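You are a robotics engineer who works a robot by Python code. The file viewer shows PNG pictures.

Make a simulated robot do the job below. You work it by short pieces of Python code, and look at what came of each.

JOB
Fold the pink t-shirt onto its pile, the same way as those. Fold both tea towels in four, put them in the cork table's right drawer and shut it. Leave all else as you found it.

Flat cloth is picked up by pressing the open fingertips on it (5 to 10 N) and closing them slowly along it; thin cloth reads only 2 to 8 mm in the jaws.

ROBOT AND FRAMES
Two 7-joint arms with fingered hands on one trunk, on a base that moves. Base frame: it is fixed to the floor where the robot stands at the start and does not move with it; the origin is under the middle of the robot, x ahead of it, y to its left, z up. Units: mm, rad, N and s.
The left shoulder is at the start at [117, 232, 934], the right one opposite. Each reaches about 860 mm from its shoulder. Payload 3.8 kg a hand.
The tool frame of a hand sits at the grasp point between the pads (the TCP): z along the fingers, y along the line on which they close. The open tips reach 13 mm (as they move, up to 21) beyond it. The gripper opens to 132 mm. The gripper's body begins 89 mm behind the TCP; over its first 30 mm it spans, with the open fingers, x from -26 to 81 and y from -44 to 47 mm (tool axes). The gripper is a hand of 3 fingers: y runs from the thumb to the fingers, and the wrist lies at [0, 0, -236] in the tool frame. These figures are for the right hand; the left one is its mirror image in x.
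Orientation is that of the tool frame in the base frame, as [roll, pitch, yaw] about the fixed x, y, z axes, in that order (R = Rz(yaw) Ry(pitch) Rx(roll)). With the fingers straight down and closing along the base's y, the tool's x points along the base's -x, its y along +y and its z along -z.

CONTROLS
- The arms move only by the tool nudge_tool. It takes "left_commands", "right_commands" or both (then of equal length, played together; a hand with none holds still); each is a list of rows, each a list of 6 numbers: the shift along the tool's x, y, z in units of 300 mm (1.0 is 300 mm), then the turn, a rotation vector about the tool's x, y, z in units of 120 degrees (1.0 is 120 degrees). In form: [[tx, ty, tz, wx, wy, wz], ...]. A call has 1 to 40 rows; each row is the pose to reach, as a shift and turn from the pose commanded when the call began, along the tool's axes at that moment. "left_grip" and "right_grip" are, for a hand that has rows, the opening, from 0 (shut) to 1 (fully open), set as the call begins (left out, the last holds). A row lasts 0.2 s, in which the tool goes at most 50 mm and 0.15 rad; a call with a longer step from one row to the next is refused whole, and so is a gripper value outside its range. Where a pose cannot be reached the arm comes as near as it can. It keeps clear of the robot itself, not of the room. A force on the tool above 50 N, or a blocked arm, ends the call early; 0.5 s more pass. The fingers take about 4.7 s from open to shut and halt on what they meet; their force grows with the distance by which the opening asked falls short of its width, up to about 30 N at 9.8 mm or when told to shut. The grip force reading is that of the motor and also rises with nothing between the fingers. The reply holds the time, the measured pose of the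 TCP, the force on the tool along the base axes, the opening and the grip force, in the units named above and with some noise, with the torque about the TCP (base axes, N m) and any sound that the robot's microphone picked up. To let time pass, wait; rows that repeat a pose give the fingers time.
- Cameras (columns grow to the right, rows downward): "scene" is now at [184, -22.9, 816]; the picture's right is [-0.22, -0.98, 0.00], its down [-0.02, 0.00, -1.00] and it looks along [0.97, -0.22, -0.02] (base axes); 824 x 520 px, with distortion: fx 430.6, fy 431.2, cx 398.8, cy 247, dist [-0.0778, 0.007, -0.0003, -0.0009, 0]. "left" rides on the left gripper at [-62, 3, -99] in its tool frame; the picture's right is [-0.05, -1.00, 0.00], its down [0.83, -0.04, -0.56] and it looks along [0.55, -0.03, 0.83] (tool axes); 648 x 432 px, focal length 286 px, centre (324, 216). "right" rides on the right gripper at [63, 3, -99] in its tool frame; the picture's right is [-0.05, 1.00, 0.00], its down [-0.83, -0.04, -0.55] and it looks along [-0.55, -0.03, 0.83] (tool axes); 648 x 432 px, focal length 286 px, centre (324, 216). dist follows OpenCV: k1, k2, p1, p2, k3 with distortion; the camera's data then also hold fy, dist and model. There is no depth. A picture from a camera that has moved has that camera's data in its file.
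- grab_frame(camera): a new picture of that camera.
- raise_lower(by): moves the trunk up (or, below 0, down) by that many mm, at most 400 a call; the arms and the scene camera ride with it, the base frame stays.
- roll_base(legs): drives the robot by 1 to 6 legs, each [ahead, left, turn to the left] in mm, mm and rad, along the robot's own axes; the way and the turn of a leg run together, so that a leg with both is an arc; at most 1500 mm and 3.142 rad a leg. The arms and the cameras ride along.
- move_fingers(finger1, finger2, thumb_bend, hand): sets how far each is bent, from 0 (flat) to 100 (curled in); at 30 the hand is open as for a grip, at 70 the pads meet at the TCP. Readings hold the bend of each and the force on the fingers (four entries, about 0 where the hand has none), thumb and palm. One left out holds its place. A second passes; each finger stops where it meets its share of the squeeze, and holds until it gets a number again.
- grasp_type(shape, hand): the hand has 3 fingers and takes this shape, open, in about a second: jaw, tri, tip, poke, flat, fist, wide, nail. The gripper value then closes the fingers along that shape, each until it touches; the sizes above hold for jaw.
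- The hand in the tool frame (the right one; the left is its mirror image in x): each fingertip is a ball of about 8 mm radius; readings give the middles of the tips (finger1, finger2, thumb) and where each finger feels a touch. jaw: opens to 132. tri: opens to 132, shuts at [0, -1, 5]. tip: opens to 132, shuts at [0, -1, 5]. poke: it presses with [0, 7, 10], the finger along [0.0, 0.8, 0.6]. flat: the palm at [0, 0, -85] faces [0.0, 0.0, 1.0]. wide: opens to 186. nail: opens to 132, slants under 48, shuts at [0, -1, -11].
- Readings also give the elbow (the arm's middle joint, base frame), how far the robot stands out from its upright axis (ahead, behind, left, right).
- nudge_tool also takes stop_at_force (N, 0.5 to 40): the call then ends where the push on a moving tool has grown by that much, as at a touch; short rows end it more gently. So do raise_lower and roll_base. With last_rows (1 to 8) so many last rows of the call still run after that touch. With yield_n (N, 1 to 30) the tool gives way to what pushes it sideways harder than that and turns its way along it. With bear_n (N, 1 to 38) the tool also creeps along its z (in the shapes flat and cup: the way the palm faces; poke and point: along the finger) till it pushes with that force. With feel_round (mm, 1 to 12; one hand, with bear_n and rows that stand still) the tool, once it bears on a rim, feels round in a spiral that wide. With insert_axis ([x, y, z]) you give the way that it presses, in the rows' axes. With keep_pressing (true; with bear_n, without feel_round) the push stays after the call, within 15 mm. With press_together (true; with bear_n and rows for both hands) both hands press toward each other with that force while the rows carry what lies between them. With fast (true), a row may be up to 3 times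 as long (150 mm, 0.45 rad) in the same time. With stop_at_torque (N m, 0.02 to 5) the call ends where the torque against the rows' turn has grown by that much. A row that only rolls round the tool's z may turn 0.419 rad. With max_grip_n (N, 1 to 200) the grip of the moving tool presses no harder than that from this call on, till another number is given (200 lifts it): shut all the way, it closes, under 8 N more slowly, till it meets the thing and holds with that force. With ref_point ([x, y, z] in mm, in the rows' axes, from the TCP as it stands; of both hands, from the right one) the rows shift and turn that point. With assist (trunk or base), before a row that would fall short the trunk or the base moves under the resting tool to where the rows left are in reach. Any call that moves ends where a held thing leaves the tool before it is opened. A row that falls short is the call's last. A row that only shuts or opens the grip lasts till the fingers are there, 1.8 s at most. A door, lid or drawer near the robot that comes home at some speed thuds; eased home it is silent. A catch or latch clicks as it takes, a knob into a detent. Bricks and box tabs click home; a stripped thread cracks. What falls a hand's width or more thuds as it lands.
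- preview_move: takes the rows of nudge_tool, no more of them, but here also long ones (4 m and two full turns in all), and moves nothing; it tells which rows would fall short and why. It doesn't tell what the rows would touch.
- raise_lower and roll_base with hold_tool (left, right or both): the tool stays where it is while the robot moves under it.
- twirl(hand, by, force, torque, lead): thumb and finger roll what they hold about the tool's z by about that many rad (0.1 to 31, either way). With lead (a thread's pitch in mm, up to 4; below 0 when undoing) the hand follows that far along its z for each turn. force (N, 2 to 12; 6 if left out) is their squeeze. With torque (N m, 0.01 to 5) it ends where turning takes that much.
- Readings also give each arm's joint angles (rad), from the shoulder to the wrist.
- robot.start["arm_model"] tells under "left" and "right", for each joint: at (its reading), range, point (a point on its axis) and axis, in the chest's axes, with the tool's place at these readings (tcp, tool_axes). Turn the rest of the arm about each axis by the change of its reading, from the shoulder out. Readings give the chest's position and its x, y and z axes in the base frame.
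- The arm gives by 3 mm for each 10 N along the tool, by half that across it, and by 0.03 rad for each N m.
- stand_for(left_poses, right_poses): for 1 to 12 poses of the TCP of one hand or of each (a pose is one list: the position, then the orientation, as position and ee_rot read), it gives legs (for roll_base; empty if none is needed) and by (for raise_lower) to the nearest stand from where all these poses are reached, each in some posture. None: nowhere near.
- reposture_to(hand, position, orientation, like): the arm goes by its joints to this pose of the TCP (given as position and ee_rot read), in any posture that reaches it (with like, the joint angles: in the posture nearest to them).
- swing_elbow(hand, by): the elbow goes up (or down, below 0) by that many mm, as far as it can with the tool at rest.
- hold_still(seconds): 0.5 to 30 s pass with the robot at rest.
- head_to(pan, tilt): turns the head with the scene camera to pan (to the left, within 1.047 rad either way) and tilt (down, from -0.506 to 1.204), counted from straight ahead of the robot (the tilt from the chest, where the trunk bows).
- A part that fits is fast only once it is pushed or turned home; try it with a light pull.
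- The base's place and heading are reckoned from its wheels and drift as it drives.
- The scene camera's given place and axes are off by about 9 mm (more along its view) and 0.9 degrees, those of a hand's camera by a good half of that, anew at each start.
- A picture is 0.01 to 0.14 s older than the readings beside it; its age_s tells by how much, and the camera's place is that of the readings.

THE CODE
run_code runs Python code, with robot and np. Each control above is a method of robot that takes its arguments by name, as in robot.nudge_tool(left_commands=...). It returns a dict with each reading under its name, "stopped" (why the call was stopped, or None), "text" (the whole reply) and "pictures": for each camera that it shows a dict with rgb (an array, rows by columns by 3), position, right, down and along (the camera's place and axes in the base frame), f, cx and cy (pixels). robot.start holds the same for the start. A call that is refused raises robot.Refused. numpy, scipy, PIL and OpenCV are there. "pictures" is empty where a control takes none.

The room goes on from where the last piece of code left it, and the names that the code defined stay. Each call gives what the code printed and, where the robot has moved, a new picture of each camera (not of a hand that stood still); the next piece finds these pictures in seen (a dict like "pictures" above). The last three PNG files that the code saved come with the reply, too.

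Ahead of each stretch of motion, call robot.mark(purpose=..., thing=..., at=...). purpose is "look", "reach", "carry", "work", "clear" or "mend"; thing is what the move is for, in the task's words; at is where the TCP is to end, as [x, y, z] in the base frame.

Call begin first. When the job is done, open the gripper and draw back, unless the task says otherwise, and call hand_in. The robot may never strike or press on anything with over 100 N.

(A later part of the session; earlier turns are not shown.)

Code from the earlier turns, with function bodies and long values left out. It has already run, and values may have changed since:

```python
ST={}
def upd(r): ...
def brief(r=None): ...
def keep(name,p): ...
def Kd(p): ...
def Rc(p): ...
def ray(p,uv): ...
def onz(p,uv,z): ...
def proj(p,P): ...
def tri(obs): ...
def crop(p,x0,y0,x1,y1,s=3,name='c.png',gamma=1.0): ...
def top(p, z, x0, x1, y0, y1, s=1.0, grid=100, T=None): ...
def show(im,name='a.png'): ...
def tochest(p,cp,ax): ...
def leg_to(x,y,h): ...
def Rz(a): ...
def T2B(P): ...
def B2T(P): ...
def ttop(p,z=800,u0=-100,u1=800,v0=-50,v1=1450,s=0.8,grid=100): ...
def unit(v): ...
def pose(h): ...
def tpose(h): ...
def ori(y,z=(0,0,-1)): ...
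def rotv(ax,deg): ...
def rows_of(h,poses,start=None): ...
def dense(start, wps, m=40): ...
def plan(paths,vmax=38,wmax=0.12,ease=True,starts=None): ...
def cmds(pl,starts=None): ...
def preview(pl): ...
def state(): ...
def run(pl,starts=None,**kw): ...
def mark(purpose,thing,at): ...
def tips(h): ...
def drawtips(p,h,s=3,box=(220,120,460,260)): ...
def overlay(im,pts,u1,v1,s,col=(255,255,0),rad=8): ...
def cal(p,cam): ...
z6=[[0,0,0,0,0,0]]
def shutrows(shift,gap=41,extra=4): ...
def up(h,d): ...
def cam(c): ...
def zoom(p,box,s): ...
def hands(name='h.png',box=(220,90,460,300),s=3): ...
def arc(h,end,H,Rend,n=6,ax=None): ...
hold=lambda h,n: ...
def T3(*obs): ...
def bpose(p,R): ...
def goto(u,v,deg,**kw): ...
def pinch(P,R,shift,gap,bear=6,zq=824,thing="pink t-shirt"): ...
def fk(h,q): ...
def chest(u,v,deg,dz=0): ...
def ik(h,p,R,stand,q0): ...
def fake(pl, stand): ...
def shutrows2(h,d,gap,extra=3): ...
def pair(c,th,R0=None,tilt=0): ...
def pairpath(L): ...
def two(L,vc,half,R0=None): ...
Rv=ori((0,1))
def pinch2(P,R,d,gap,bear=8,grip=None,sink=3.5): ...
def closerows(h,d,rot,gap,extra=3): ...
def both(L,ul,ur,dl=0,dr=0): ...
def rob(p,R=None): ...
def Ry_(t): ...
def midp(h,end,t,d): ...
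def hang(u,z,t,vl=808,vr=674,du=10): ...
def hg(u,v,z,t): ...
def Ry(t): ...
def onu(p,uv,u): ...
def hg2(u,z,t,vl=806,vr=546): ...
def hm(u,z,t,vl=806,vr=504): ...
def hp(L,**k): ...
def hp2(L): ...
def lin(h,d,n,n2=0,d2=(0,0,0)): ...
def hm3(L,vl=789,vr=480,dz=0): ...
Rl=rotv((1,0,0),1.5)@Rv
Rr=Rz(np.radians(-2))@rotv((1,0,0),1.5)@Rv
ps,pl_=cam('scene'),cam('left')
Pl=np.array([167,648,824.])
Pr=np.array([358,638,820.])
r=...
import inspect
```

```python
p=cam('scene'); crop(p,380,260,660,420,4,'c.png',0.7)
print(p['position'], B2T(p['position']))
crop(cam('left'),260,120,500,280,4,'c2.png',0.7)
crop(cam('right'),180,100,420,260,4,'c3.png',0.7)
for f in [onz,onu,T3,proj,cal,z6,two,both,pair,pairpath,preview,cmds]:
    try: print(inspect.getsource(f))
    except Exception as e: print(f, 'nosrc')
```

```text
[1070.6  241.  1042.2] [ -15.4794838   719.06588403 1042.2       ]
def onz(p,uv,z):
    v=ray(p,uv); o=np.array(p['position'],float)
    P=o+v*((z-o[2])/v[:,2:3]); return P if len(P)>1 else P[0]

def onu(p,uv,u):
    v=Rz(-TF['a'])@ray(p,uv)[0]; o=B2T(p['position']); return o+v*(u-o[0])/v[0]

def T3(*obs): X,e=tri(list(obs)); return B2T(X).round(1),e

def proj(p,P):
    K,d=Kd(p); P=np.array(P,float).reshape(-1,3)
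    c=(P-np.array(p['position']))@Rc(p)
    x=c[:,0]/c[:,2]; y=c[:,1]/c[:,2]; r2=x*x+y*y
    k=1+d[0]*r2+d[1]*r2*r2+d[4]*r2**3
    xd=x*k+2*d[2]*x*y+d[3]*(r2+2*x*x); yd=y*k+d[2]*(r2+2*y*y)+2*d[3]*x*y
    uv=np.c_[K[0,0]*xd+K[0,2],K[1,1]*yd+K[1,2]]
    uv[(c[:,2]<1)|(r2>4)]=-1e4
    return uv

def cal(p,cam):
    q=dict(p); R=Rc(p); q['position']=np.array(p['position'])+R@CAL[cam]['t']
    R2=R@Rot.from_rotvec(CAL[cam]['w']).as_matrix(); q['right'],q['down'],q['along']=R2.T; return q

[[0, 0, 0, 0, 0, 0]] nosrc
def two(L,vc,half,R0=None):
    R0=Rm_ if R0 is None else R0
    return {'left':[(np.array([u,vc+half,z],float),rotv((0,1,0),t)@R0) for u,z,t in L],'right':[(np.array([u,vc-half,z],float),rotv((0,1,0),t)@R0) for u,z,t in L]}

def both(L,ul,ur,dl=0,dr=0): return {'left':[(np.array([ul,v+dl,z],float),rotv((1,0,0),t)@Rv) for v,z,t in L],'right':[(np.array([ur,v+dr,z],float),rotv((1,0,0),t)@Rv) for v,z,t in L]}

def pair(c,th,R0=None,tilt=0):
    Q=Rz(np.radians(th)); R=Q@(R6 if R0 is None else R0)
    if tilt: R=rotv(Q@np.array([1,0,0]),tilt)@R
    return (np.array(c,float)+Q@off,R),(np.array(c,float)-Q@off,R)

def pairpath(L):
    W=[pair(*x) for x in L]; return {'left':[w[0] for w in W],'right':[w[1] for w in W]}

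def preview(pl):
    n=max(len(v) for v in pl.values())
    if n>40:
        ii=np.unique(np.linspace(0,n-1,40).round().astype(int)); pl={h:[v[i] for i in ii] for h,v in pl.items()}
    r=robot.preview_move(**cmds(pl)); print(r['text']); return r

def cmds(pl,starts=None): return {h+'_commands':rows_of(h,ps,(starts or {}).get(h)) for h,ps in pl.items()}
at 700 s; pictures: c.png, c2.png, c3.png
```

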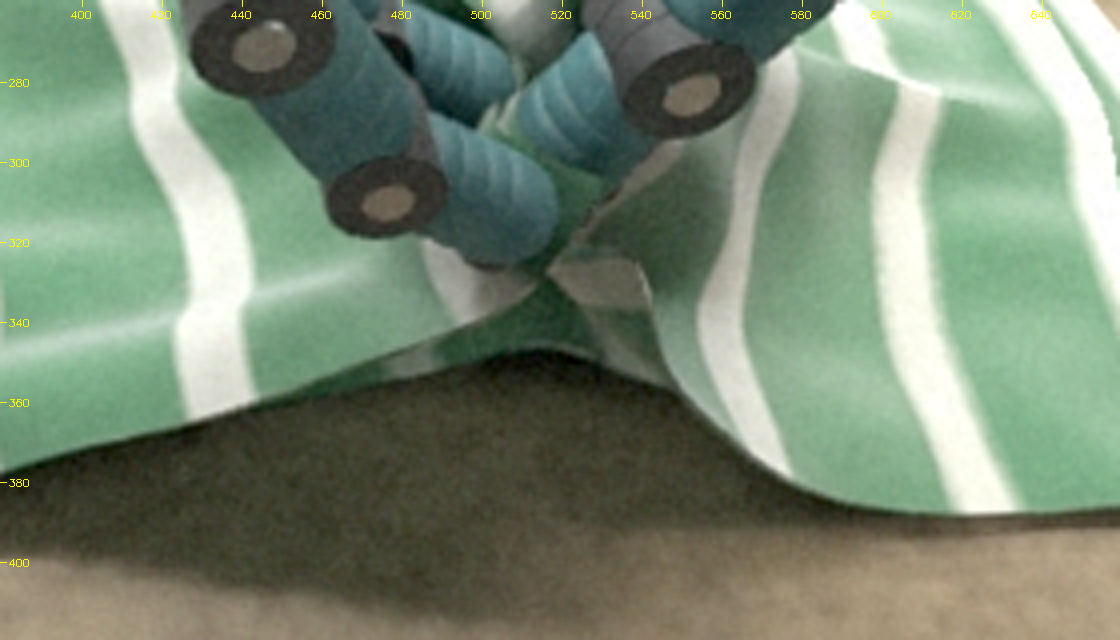

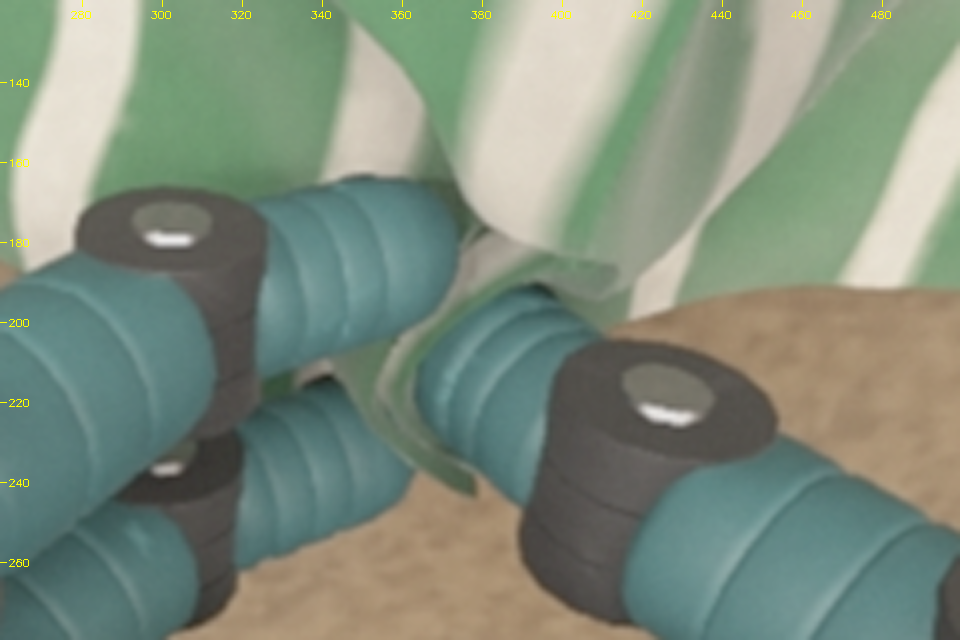

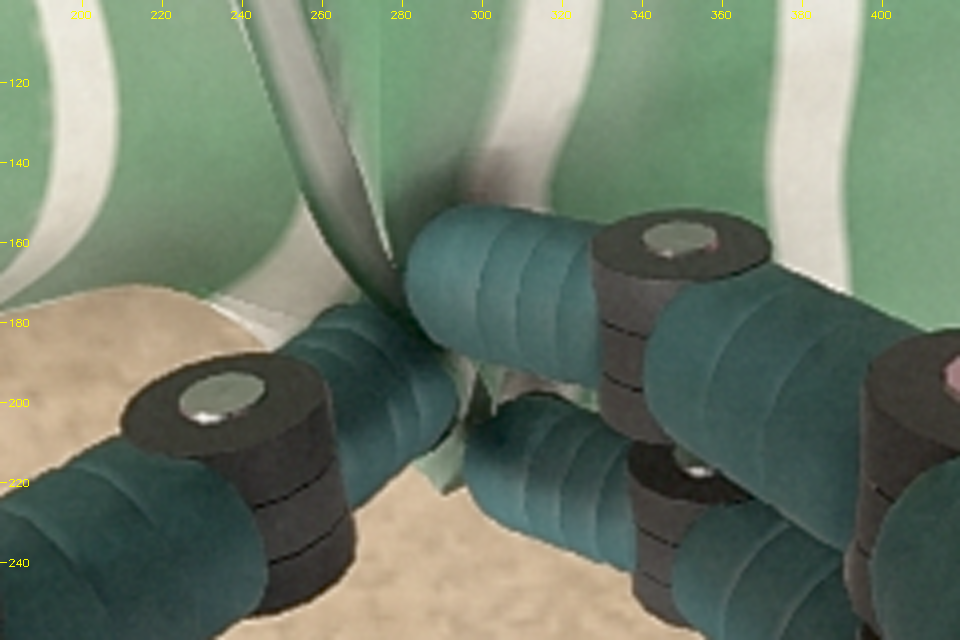

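```python
p=cam('scene')
for u in (110,120,130): print(u, onu(p,(513,347),u).round(), onu(p,(516,328),u).round())
mark('work','green tea towel',[141,648,920])
r=run(plan({'left':[up('left',(2,0,45))],'right':[up('right',(0,0,45))]},vmax=14))
state()
```

```text
110 [110. 651. 866.] [110. 652. 881.]
120 [120. 645. 852.] [120. 646. 868.]
130 [130. 640. 838.] [130. 641. 855.]
left joints allow a turn about the tool's z of: [2.793, -3.142]
right joints allow a turn about the tool's z of: [3.665, -2.443]
stops so far: 2
t=701.7 stopped=None 
 left: [142.1 647.9 922.2] y=[0. 1. 0.] z=[-0.  0. -1.] F=[-0.2  0.3  0. ] gap=9.9 gf=30.1 ff=[0.0, 0.0, 0.0, 0.0, 0.0, 0.1] q=[1.763, 0.218, -1.429, 1.553, -1.534, 1.414, -0.105] elb=[  84.  937. 1205.]
 right: [357.7 636.9 919.7] y=[0.03 1.   0.03] z=[-0.    0.03 -1.  ] F=[-0.4  0.6 -0.9] gap=9.9 gf=29.6 ff=[0.0, 0.0, 0.1, 0.1, 0.0, 0.1] q=[1.199, 0.689, -0.73, 1.332, 1.182, -1.792, -0.604] elb=[ 163.  413. 1096.]
 base [-219.  705.] 12.3 chest [-231.  701. 1182.]
at 702 s; pictures: scene, right, left
```

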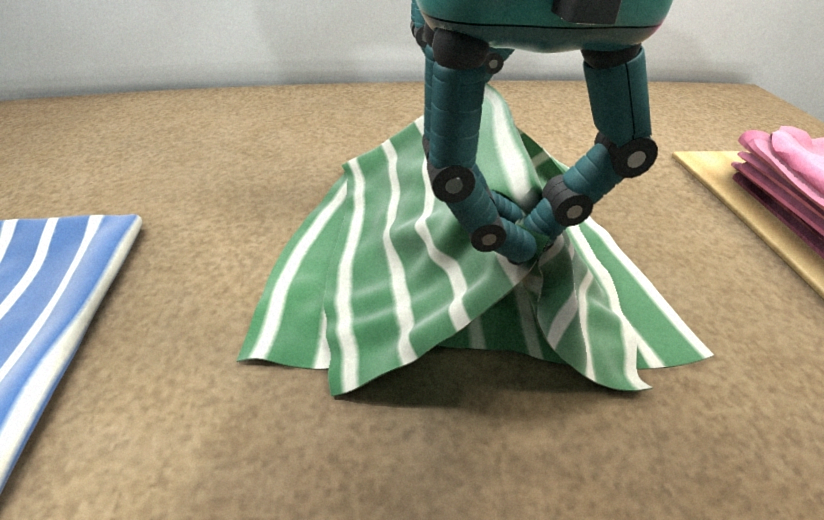

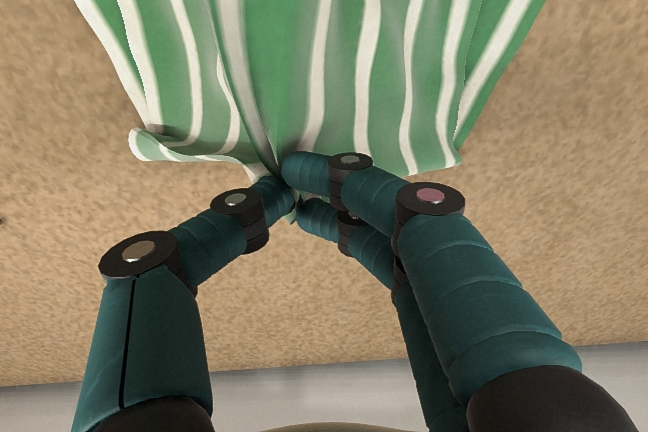

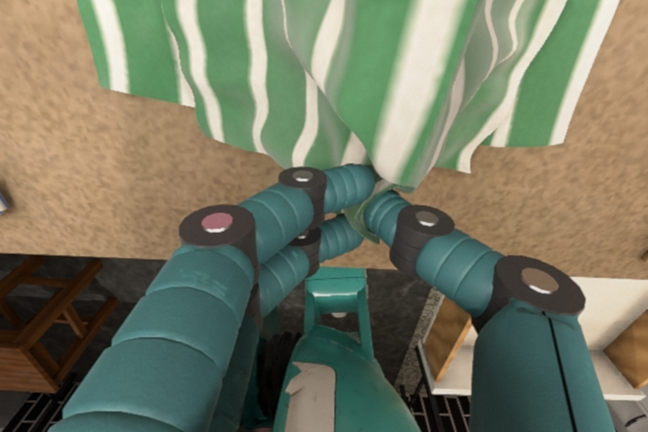

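```python
p=cam('scene'); crop(p,220,220,730,420,2,'c.png',0.6)
for n,uv in dict(lowL=(238,360),lowR=(713,354),topL=(334,398),topR=(652,388),m1=(440,349),m2=(490,348),m3=(520,352),m4=(545,360)).items(): print(n,B2T(onz(p,uv,804)).round())
pl=cam('left')
for n,uv in dict(lowL=(100,89),lowR=(564,144),topL=(214,140),topR=(470,172)).items(): print('L',n,B2T(onz(pl,uv,804)).round())
pr=cam('right')
for n,uv in dict(fR=(130,140),fL=(460,163)).items(): print('R',n,B2T(onz(pr,uv,810)).round())
show(np.hstack([ttop(p,804,50,450,430,870,1.3,50),ttop(pl,804,50,450,430,870,1.3,50)]),'t.png')
print(tips('left'))
```

```text
lowL [159. 811. 804.]
lowR [133. 489. 804.]
topL [127. 746. 804.]
topR [113. 546. 804.]
m1 [157. 676. 804.]
m2 [155. 642. 804.]
m3 [150. 623. 804.]
m4 [142. 608. 804.]
L lowL [159. 809. 804.]
L lowR [136. 463. 804.]
L topL [126. 735. 804.]
L topR [109. 528. 804.]
R fR [360. 495. 810.]
R fL [402. 746. 810.]
[[1200.35023648  105.54506727  921.03335254]
 [1177.54177776  114.48217151  922.10684148]
 [1183.9637348    98.54375072  920.7265479 ]]
at 702 s; pictures: c.png, t.png
```

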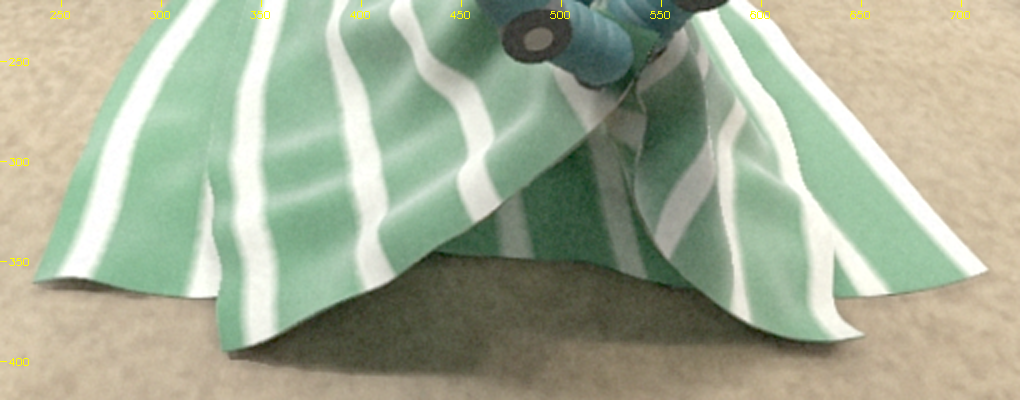

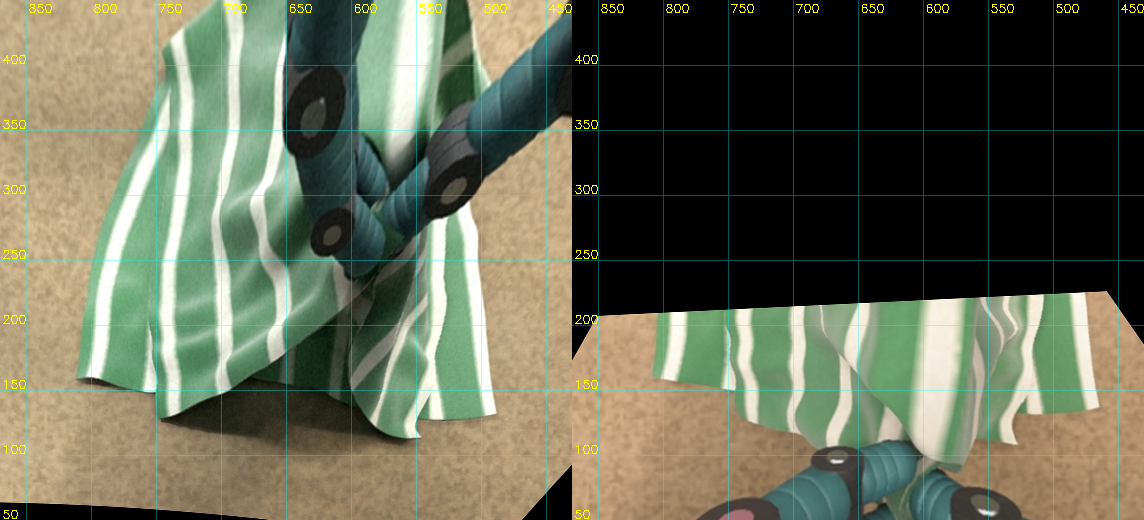

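```python
W=[(np.array([188,648,897.]),Ry(-15)@Rv),(np.array([212,648,866.]),Ry(-16)@Rv),(np.array([203,648,832.]),Ry(-9)@Rv)]
pl=plan({'left':W},vmax=14)
r=preview(pl)
if 'every row' in r['text']:
    mark('mend','green tea towel',W[-1][0])
    r=run(pl); state()
```

```text
every row is in reach
left fingertips at the last pose, as now bent (base frame): [[1257.0, 84.0, 834.0], [1235.0, 93.0, 830.0], [1241.0, 76.0, 832.0]]
left joints allow a turn about the tool's z of: [2.793, -3.665]
stops so far: 2
t=704.7 stopped=None 
 left: [203.4 648.7 831.8] y=[-0.  1.  0.] z=[ 0.16  0.   -0.99] F=[-0.6  0.4  0.1] gap=9.9 gf=30.4 ff=[0.0, 0.1, 0.1, 0.0, 0.0, 0.1] q=[1.656, 0.127, -1.585, 1.374, -1.78, 1.23, -0.143] elb=[  81.  920. 1158.]
 right: [357.7 636.9 919.6] y=[0.03 1.   0.03] z=[-0.    0.03 -1.  ] F=[-0.4  0.6 -0.9] gap=9.9 gf=30.1 ff=[0.0, 0.0, 0.1, 0.0, 0.0, 0.0] q=[1.199, 0.689, -0.73, 1.332, 1.182, -1.792, -0.604] elb=[ 162.  413. 1096.]
 base [-219.  705.] 12.3 chest [-231.  701. 1182.]
at 705 s; pictures: scene, left
```

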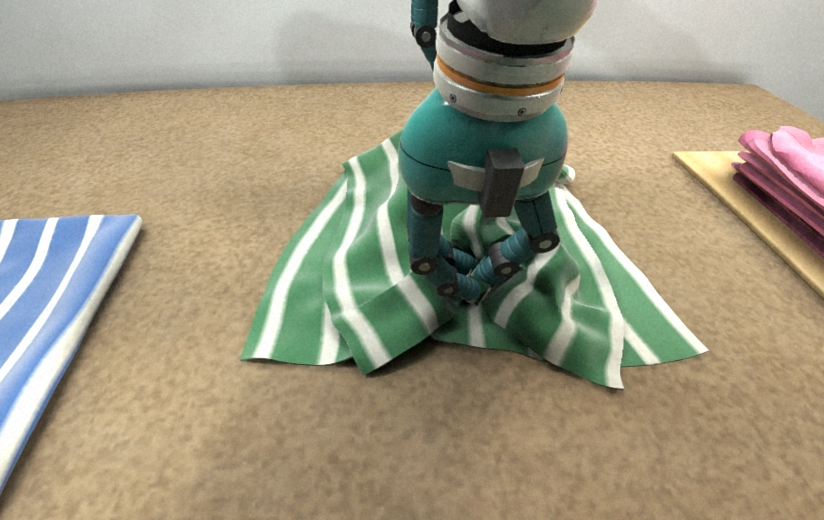

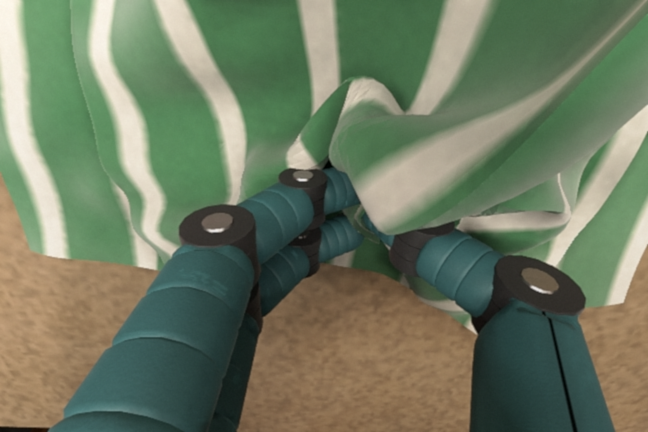

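```python
p=cam('scene'); crop(p,340,220,640,400,4,'c.png',0.6)
pl=cam('left')
show(np.hstack([ttop(p,806,90,300,520,770,2.4,25),ttop(pl,806,90,300,520,770,2.4,25)]),'t.png')
crop(pl,200,130,520,340,3,'c2.png',0.7)
print([B2T(t).round() for t in tips('left')])
```

```text
[array([216., 641., 833.]), array([191., 641., 830.]), array([203., 628., 830.])]
at 705 s; pictures: c.png, t.png, c2.png
```

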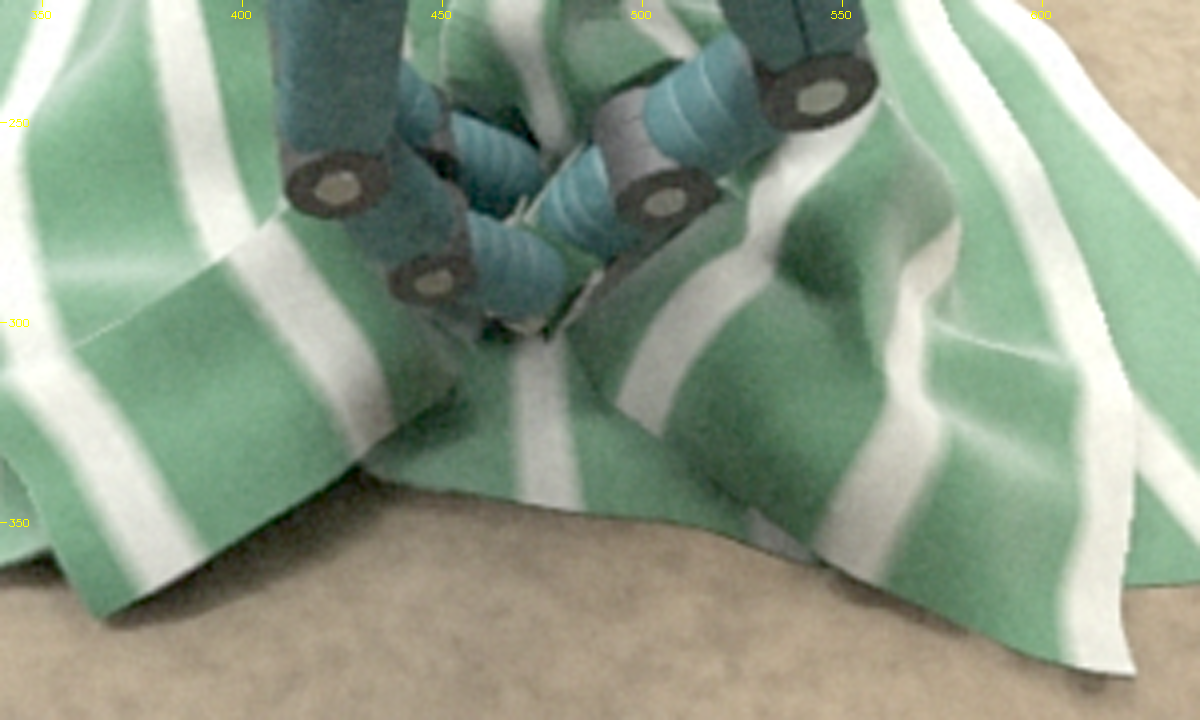

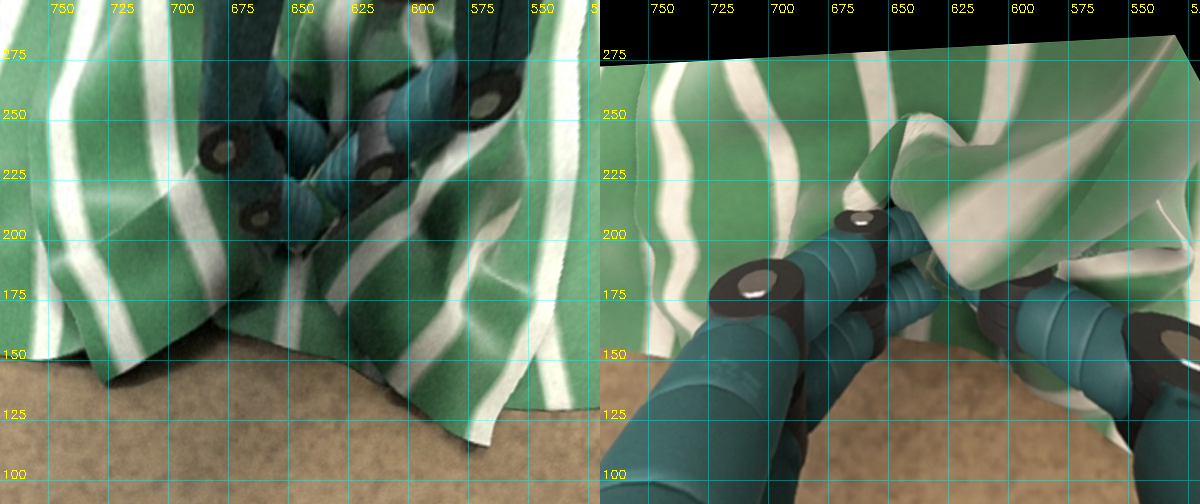

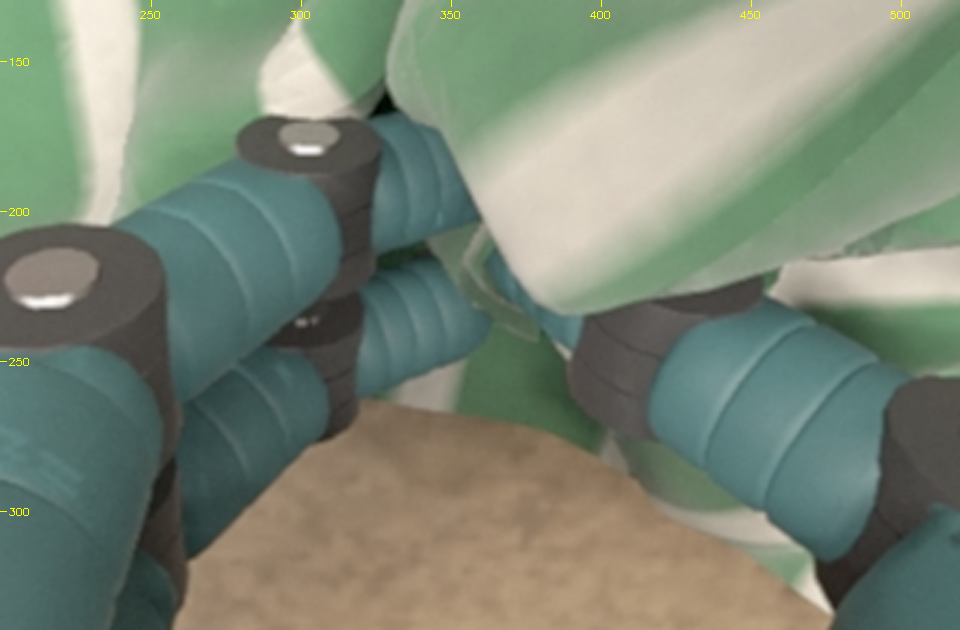

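```python
W=[(np.array([225,652,842.]),Ry(-17)@Rv),(np.array([243,654,838.]),Ry(-20)@Rv),(np.array([212,656,830.]),Ry(-10)@Rv)]
pl=plan({'left':W},vmax=12)
r=preview(pl)
if 'every row' in r['text']:
    mark('mend','green tea towel',W[-1][0])
    r=run(pl); state()
    p=cam('scene'); crop(p,340,220,640,400,4,'c.png',0.6)
    pl=cam('left')
    show(np.hstack([ttop(p,806,90,300,520,770,2.4,25),ttop(pl,806,90,300,520,770,2.4,25)]),'t.png')
```

```text
every row is in reach
left fingertips at the last pose, as now bent (base frame): [[1268.0, 88.0, 832.0], [1245.0, 96.0, 828.0], [1252.0, 80.0, 830.0]]
left joints allow a turn about the tool's z of: [2.793, -3.665]
stops so far: 2
t=707.1 stopped=None 
 left: [212.3 655.3 830.7] y=[-0.  1.  0.] z=[ 0.17  0.   -0.98] F=[-0.3  0.3  0.2] gap=9.9 gf=29.7 ff=[0.0, 0.0, 0.1, 0.1, 0.1, 0.0] q=[1.655, 0.138, -1.592, 1.365, -1.787, 1.22, -0.161] elb=[  80.  924. 1158.]
 right: [357.7 636.9 919.5] y=[0.03 1.   0.03] z=[-0.    0.03 -1.  ] F=[-0.3  0.4 -0.8] gap=9.9 gf=30.0 ff=[0.0, 0.0, 0.1, 0.1, 0.0, 0.1] q=[1.199, 0.689, -0.73, 1.332, 1.182, -1.792, -0.604] elb=[ 163.  413. 1096.]
 base [-219.  705.] 12.3 chest [-231.  701. 1182.]
at 707 s; pictures: scene, left, c.png, t.png
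```

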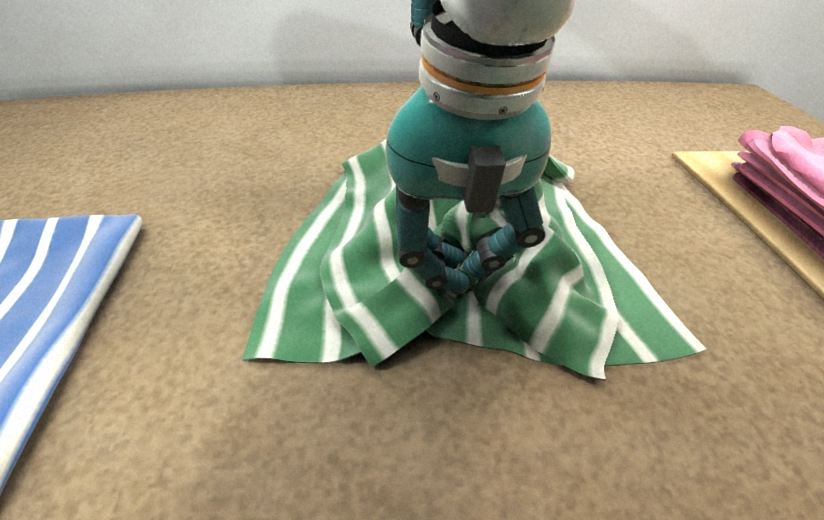

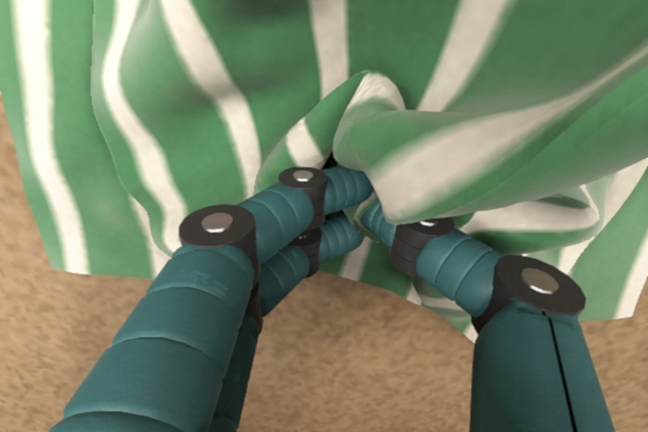

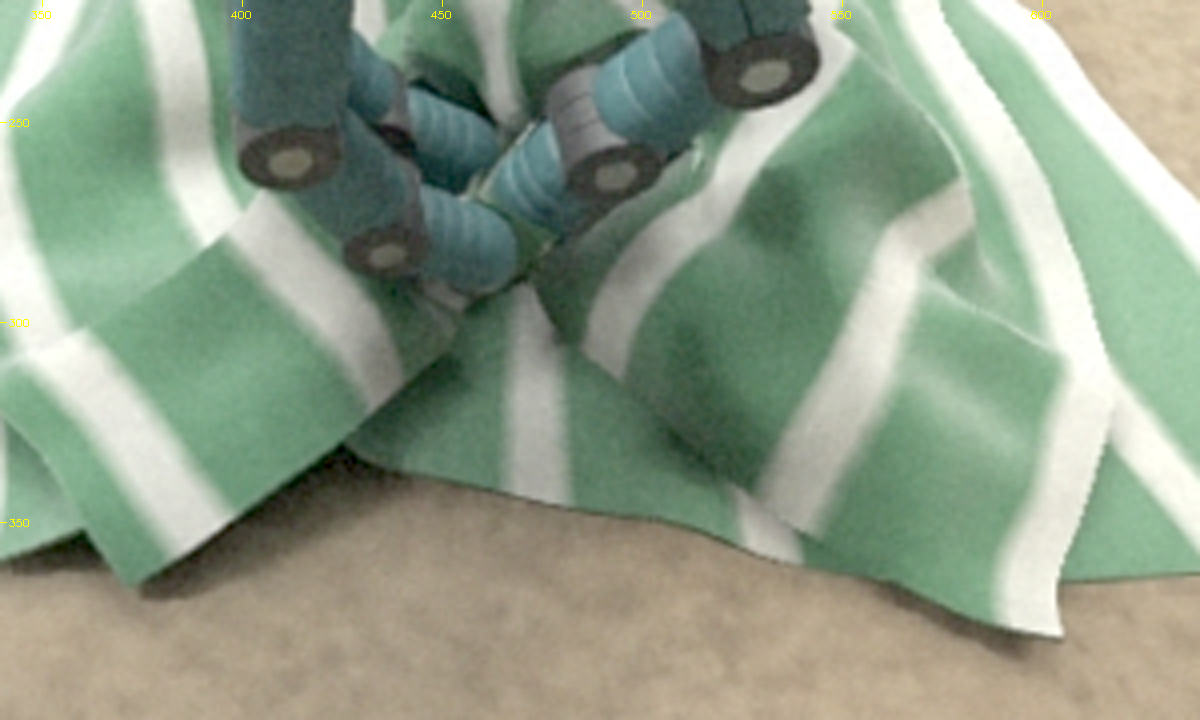

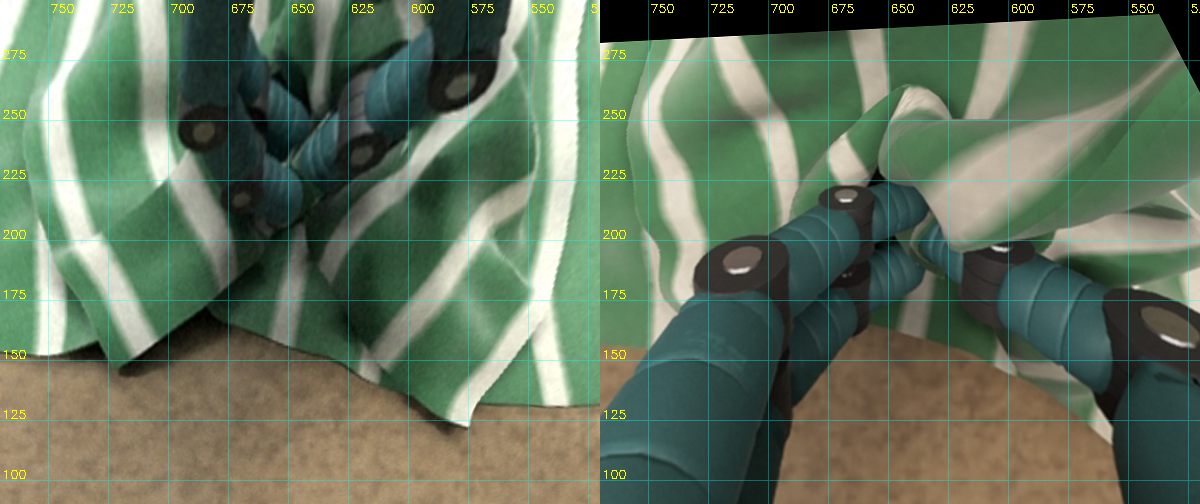

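```python
p=cam('scene'); pl=cam('left')
print(T3((p,(474,345)),(pl,(351,277))))
mark('mend','green tea towel',[212,655,815])
r=run(plan({'left':[(np.array([212,657,818.]),Ry(-5)@Rv)]},vmax=8))
r=upd(robot.nudge_tool(left_commands=z6*5,bear_n=3)); state()
r=upd(robot.nudge_tool(left_commands=lin('left',(0,-7,0),9),left_grip=0.40,bear_n=2)); state()
print([B2T(t).round() for t in tips('left')])
p=cam('scene'); crop(p,340,220,640,400,4,'c.png',0.6)
pl=cam('left')
show(np.hstack([ttop(p,806,90,300,520,770,2.4,25),ttop(pl,806,90,300,520,770,2.4,25)]),'t.png')
```

```text
(array([160.2, 645.3, 802. ]), [6.5, 6.5])
left joints allow a turn about the tool's z of: [2.618, -3.316]
stops so far: 2
t=709.8 stopped=None 
 left: [211.4 657.1 818.3] y=[-0.  1. -0.] z=[ 0.09 -0.   -1.  ] F=[-0.8 -0.2  2.7] gap=9.9 gf=29.9 ff=[0.0, 0.1, 0.1, 0.0, 0.1, 0.0] q=[1.618, 0.119, -1.573, 1.269, -1.71, 1.232, -0.271] elb=[  78.  921. 1145.]
 right: [357.5 637.  919.5] y=[0.03 1.   0.03] z=[-0.    0.03 -1.  ] F=[-0.4  0.7 -0.8] gap=9.9 gf=30.0 ff=[0.0, 0.1, 0.0, 0.0, 0.1, 0.1] q=[1.199, 0.688, -0.73, 1.332, 1.182, -1.792, -0.604] elb=[ 163.  413. 1096.]
 base [-219.  705.] 12.3 chest [-232.  701. 1182.]
t=712.6 stopped=None 
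 left: [211.5 650.8 818.7] y=[ 0.  1. -0.] z=[ 0.09 -0.   -1.  ] F=[-0.9  1.6  3.2] gap=22.1 gf=0.7 ff=[0.1, 0.0, 0.0, 0.0, 0.1, 0.0] q=[1.623, 0.094, -1.571, 1.243, -1.707, 1.237, -0.274] elb=[  78.  913. 1145.]
 right: [357.5 637.1 919.4] y=[0.03 1.   0.03] z=[-0.    0.03 -1.  ] F=[-0.1  0.6 -0.9] gap=9.9 gf=30.0 ff=[0.1, 0.0, 0.0, 0.0, 0.1, 0.1] q=[1.199, 0.688, -0.73, 1.332, 1.182, -1.792, -0.606] elb=[ 162.  412. 1096.]
 base [-219.  705.] 12.3 chest [-232.  701. 1182.]
[array([224., 668., 814.]), array([200., 669., 812.]), array([212., 634., 816.])]
at 713 s; pictures: scene, left, c.png, t.png
```

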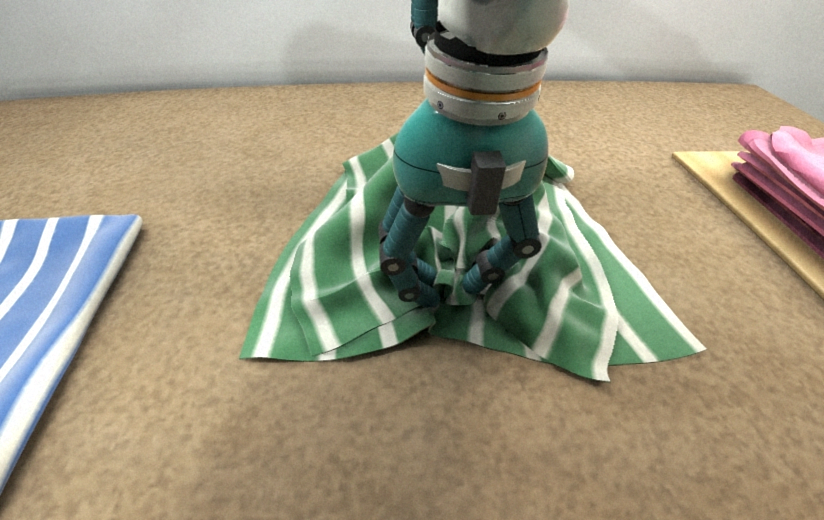

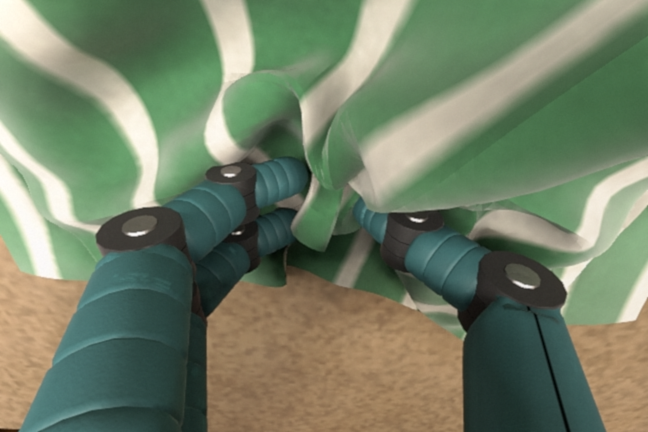

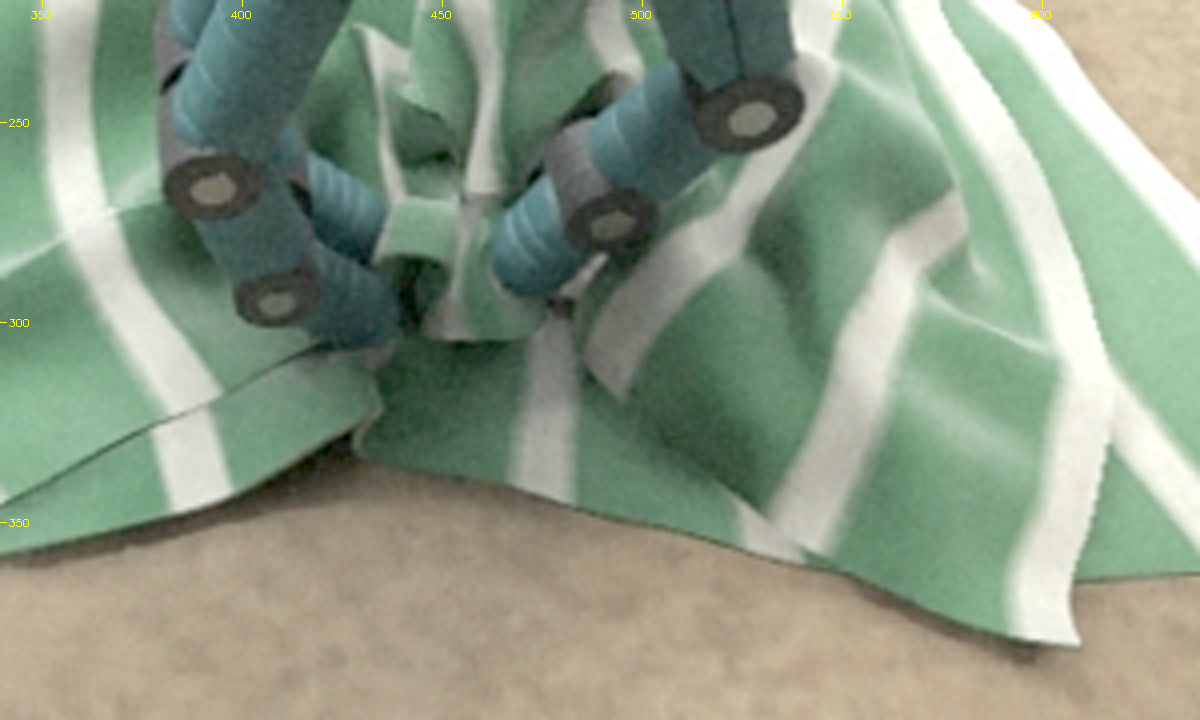

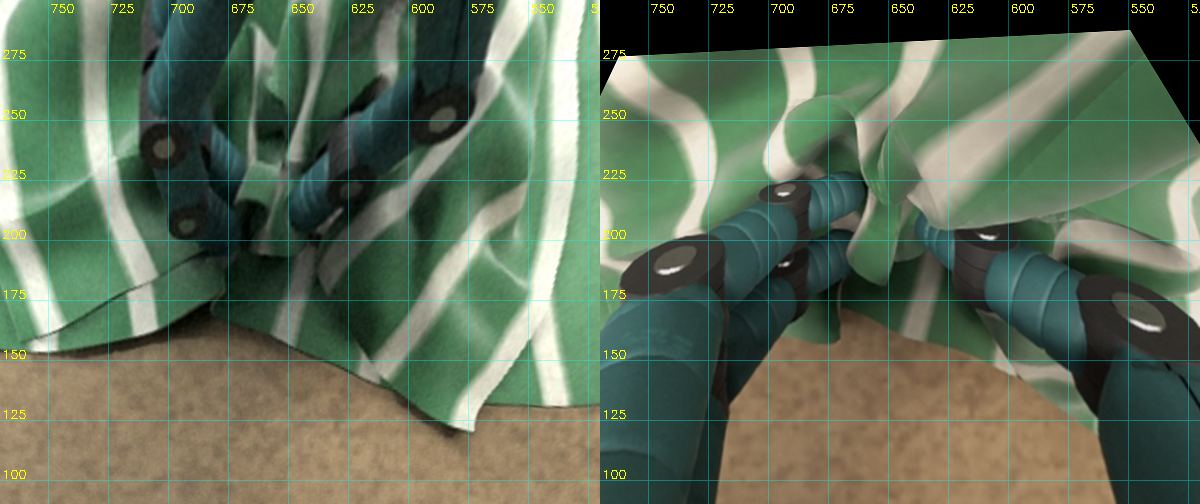

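```python
mark('mend','green tea towel',[190,652,838])
W=[(np.array([211,651,834.]),Ry(-5)@Rv),(np.array([196,653,840.]),Ry(-5)@Rv),(np.array([190,654,836.]),Ry(-5)@Rv)]
r=run(plan({'left':W},vmax=6),left_grip=0.42); state()
print([B2T(t).round() for t in tips('left')])
p=cam('scene'); crop(p,340,220,640,400,4,'c.png',0.6)
pl=cam('left')
show(np.hstack([ttop(p,806,90,300,520,770,2.4,25),ttop(pl,806,90,300,520,770,2.4,25)]),'t.png')
```

```text
left joints allow a turn about the tool's z of: [2.793, -3.665]
stops so far: 2
t=715.0 stopped=None 
 left: [189.4 653.4 835.5] y=[-0.01  1.   -0.  ] z=[ 0.08 -0.   -1.  ] F=[-0.5  0.2  0.1] gap=55.4 gf=0.0 ff=[0.1, 0.1, 0.0, 0.0, 0.0, 0.0] q=[1.648, 0.145, -1.56, 1.379, -1.703, 1.264, -0.183] elb=[  81.  926. 1157.]
 right: [357.7 636.9 919.5] y=[0.03 1.   0.03] z=[-0.    0.03 -1.  ] F=[-0.1  0.6 -0.6] gap=9.9 gf=29.8 ff=[0.0, 0.1, 0.0, 0.1, 0.0, 0.0] q=[1.199, 0.689, -0.73, 1.332, 1.182, -1.792, -0.604] elb=[ 163.  413. 1096.]
 base [-219.  705.] 12.3 chest [-231.  701. 1182.]
[array([202., 689., 831.]), array([177., 690., 830.]), array([190., 617., 832.])]
at 715 s; pictures: scene, left, c.png, t.png
```

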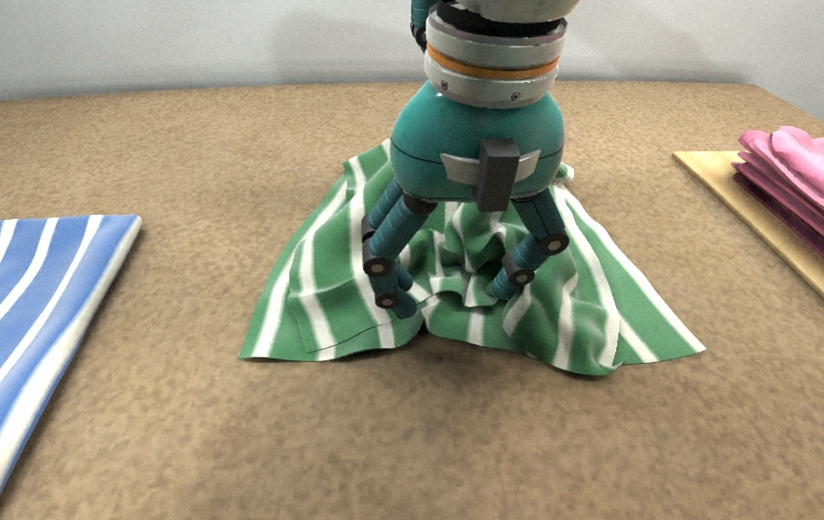

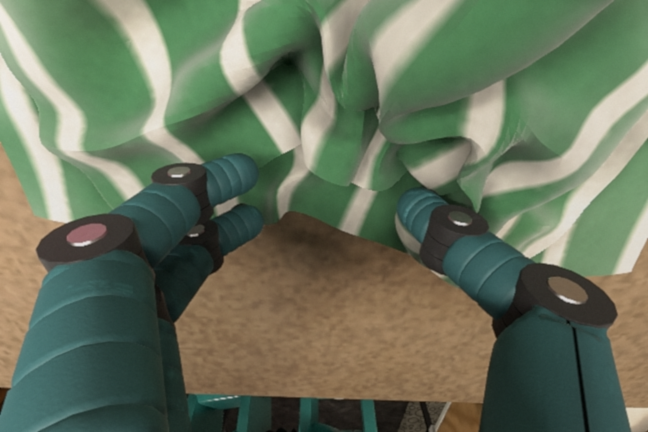

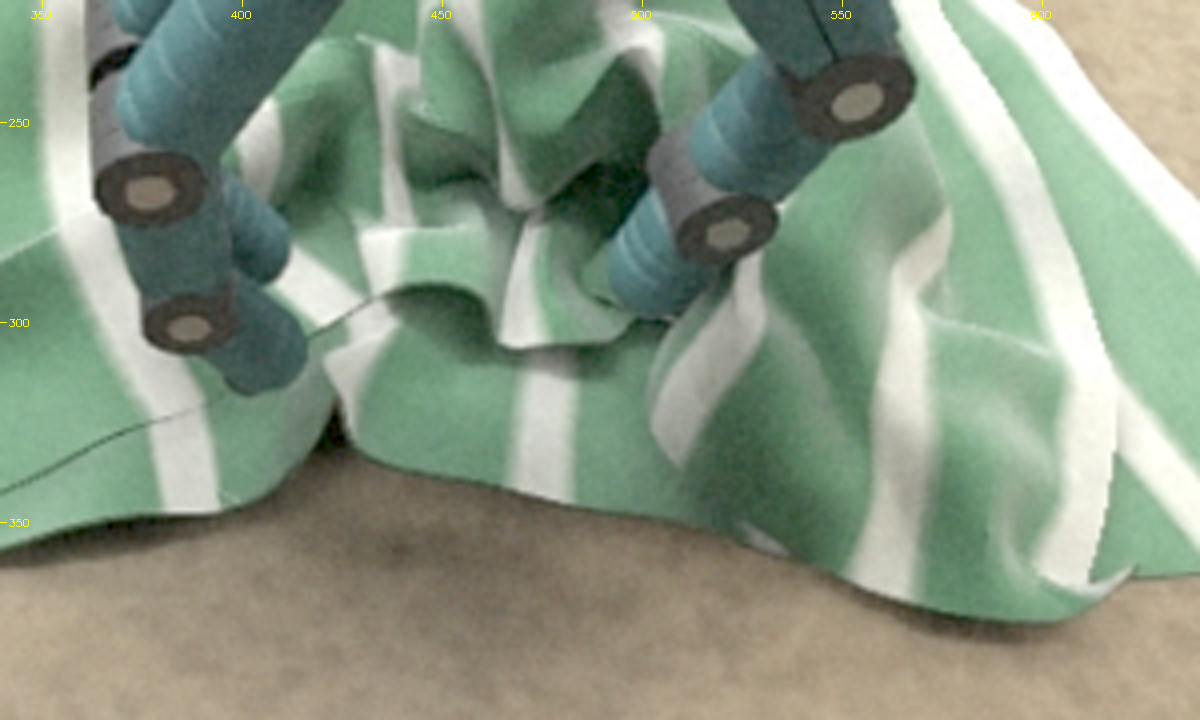

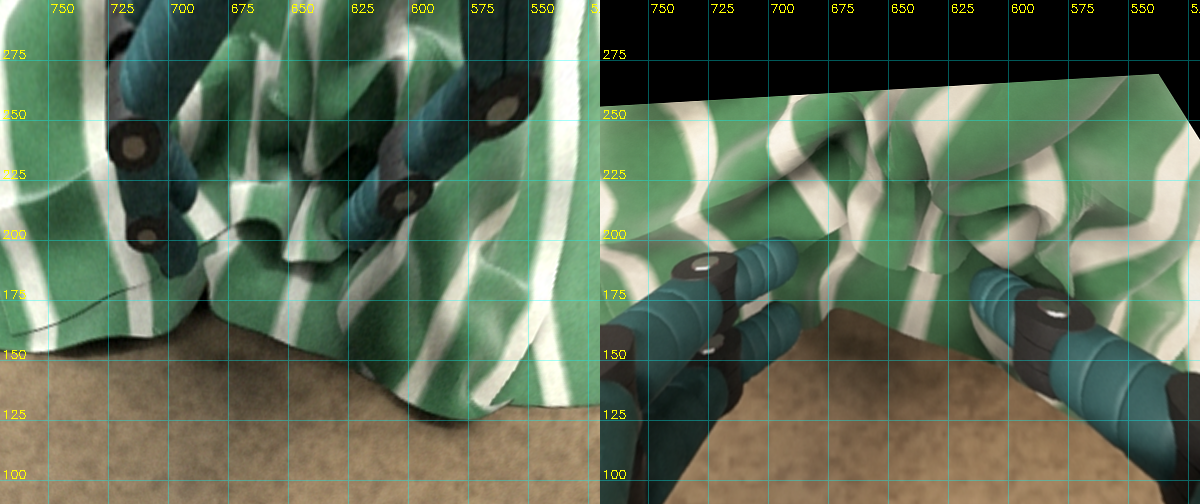

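```python
mark('reach','green tea towel',[189,654,818])
Rg=rotv((1,0,0),-2)@Ry(-6)@Rv
r=run(plan({'left':[(np.array([190,654,823.]),Rg)]},vmax=6))
r=upd(robot.nudge_tool(left_commands=z6*7,bear_n=8)); state()
print([B2T(t).round() for t in tips('left')], ST.get('left_finger forces'))
p=cam('scene'); crop(p,340,220,640,400,4,'c.png',0.6)
crop(cam('left'),160,110,500,320,3,'c2.png',0.7)
```

```text
left joints allow a turn about the tool's z of: [2.793, -3.665]
stops so far: 2
t=718.6 stopped=None 
 left: [191.3 653.6 820.5] y=[ 0.    1.   -0.02] z=[ 0.1  -0.02 -0.99] F=[-1.   0.8  9.5] gap=55.4 gf=0.1 ff=[0.0, 0.0, 0.0, 0.0, 0.1, 0.0] q=[1.62, 0.148, -1.581, 1.386, -1.749, 1.216, -0.175] elb=[  79.  930. 1148.]
 right: [357.2 637.  919.6] y=[0.03 1.   0.03] z=[-0.    0.03 -1.  ] F=[-0.4  0.5 -0.5] gap=9.9 gf=30.0 ff=[0.1, 0.0, 0.0, 0.0, 0.0, 0.1] q=[1.199, 0.688, -0.731, 1.332, 1.182, -1.791, -0.606] elb=[ 162.  413. 1096.]
 base [-219.  705.] 12.3 chest [-232.  701. 1182.]
[array([204., 689., 816.]), array([180., 690., 814.]), array([191., 617., 817.])] [0.0, 0.0, 0.0, 0.0, 0.1, 0.0]
at 719 s; pictures: scene, left, c.png, c2.png
```

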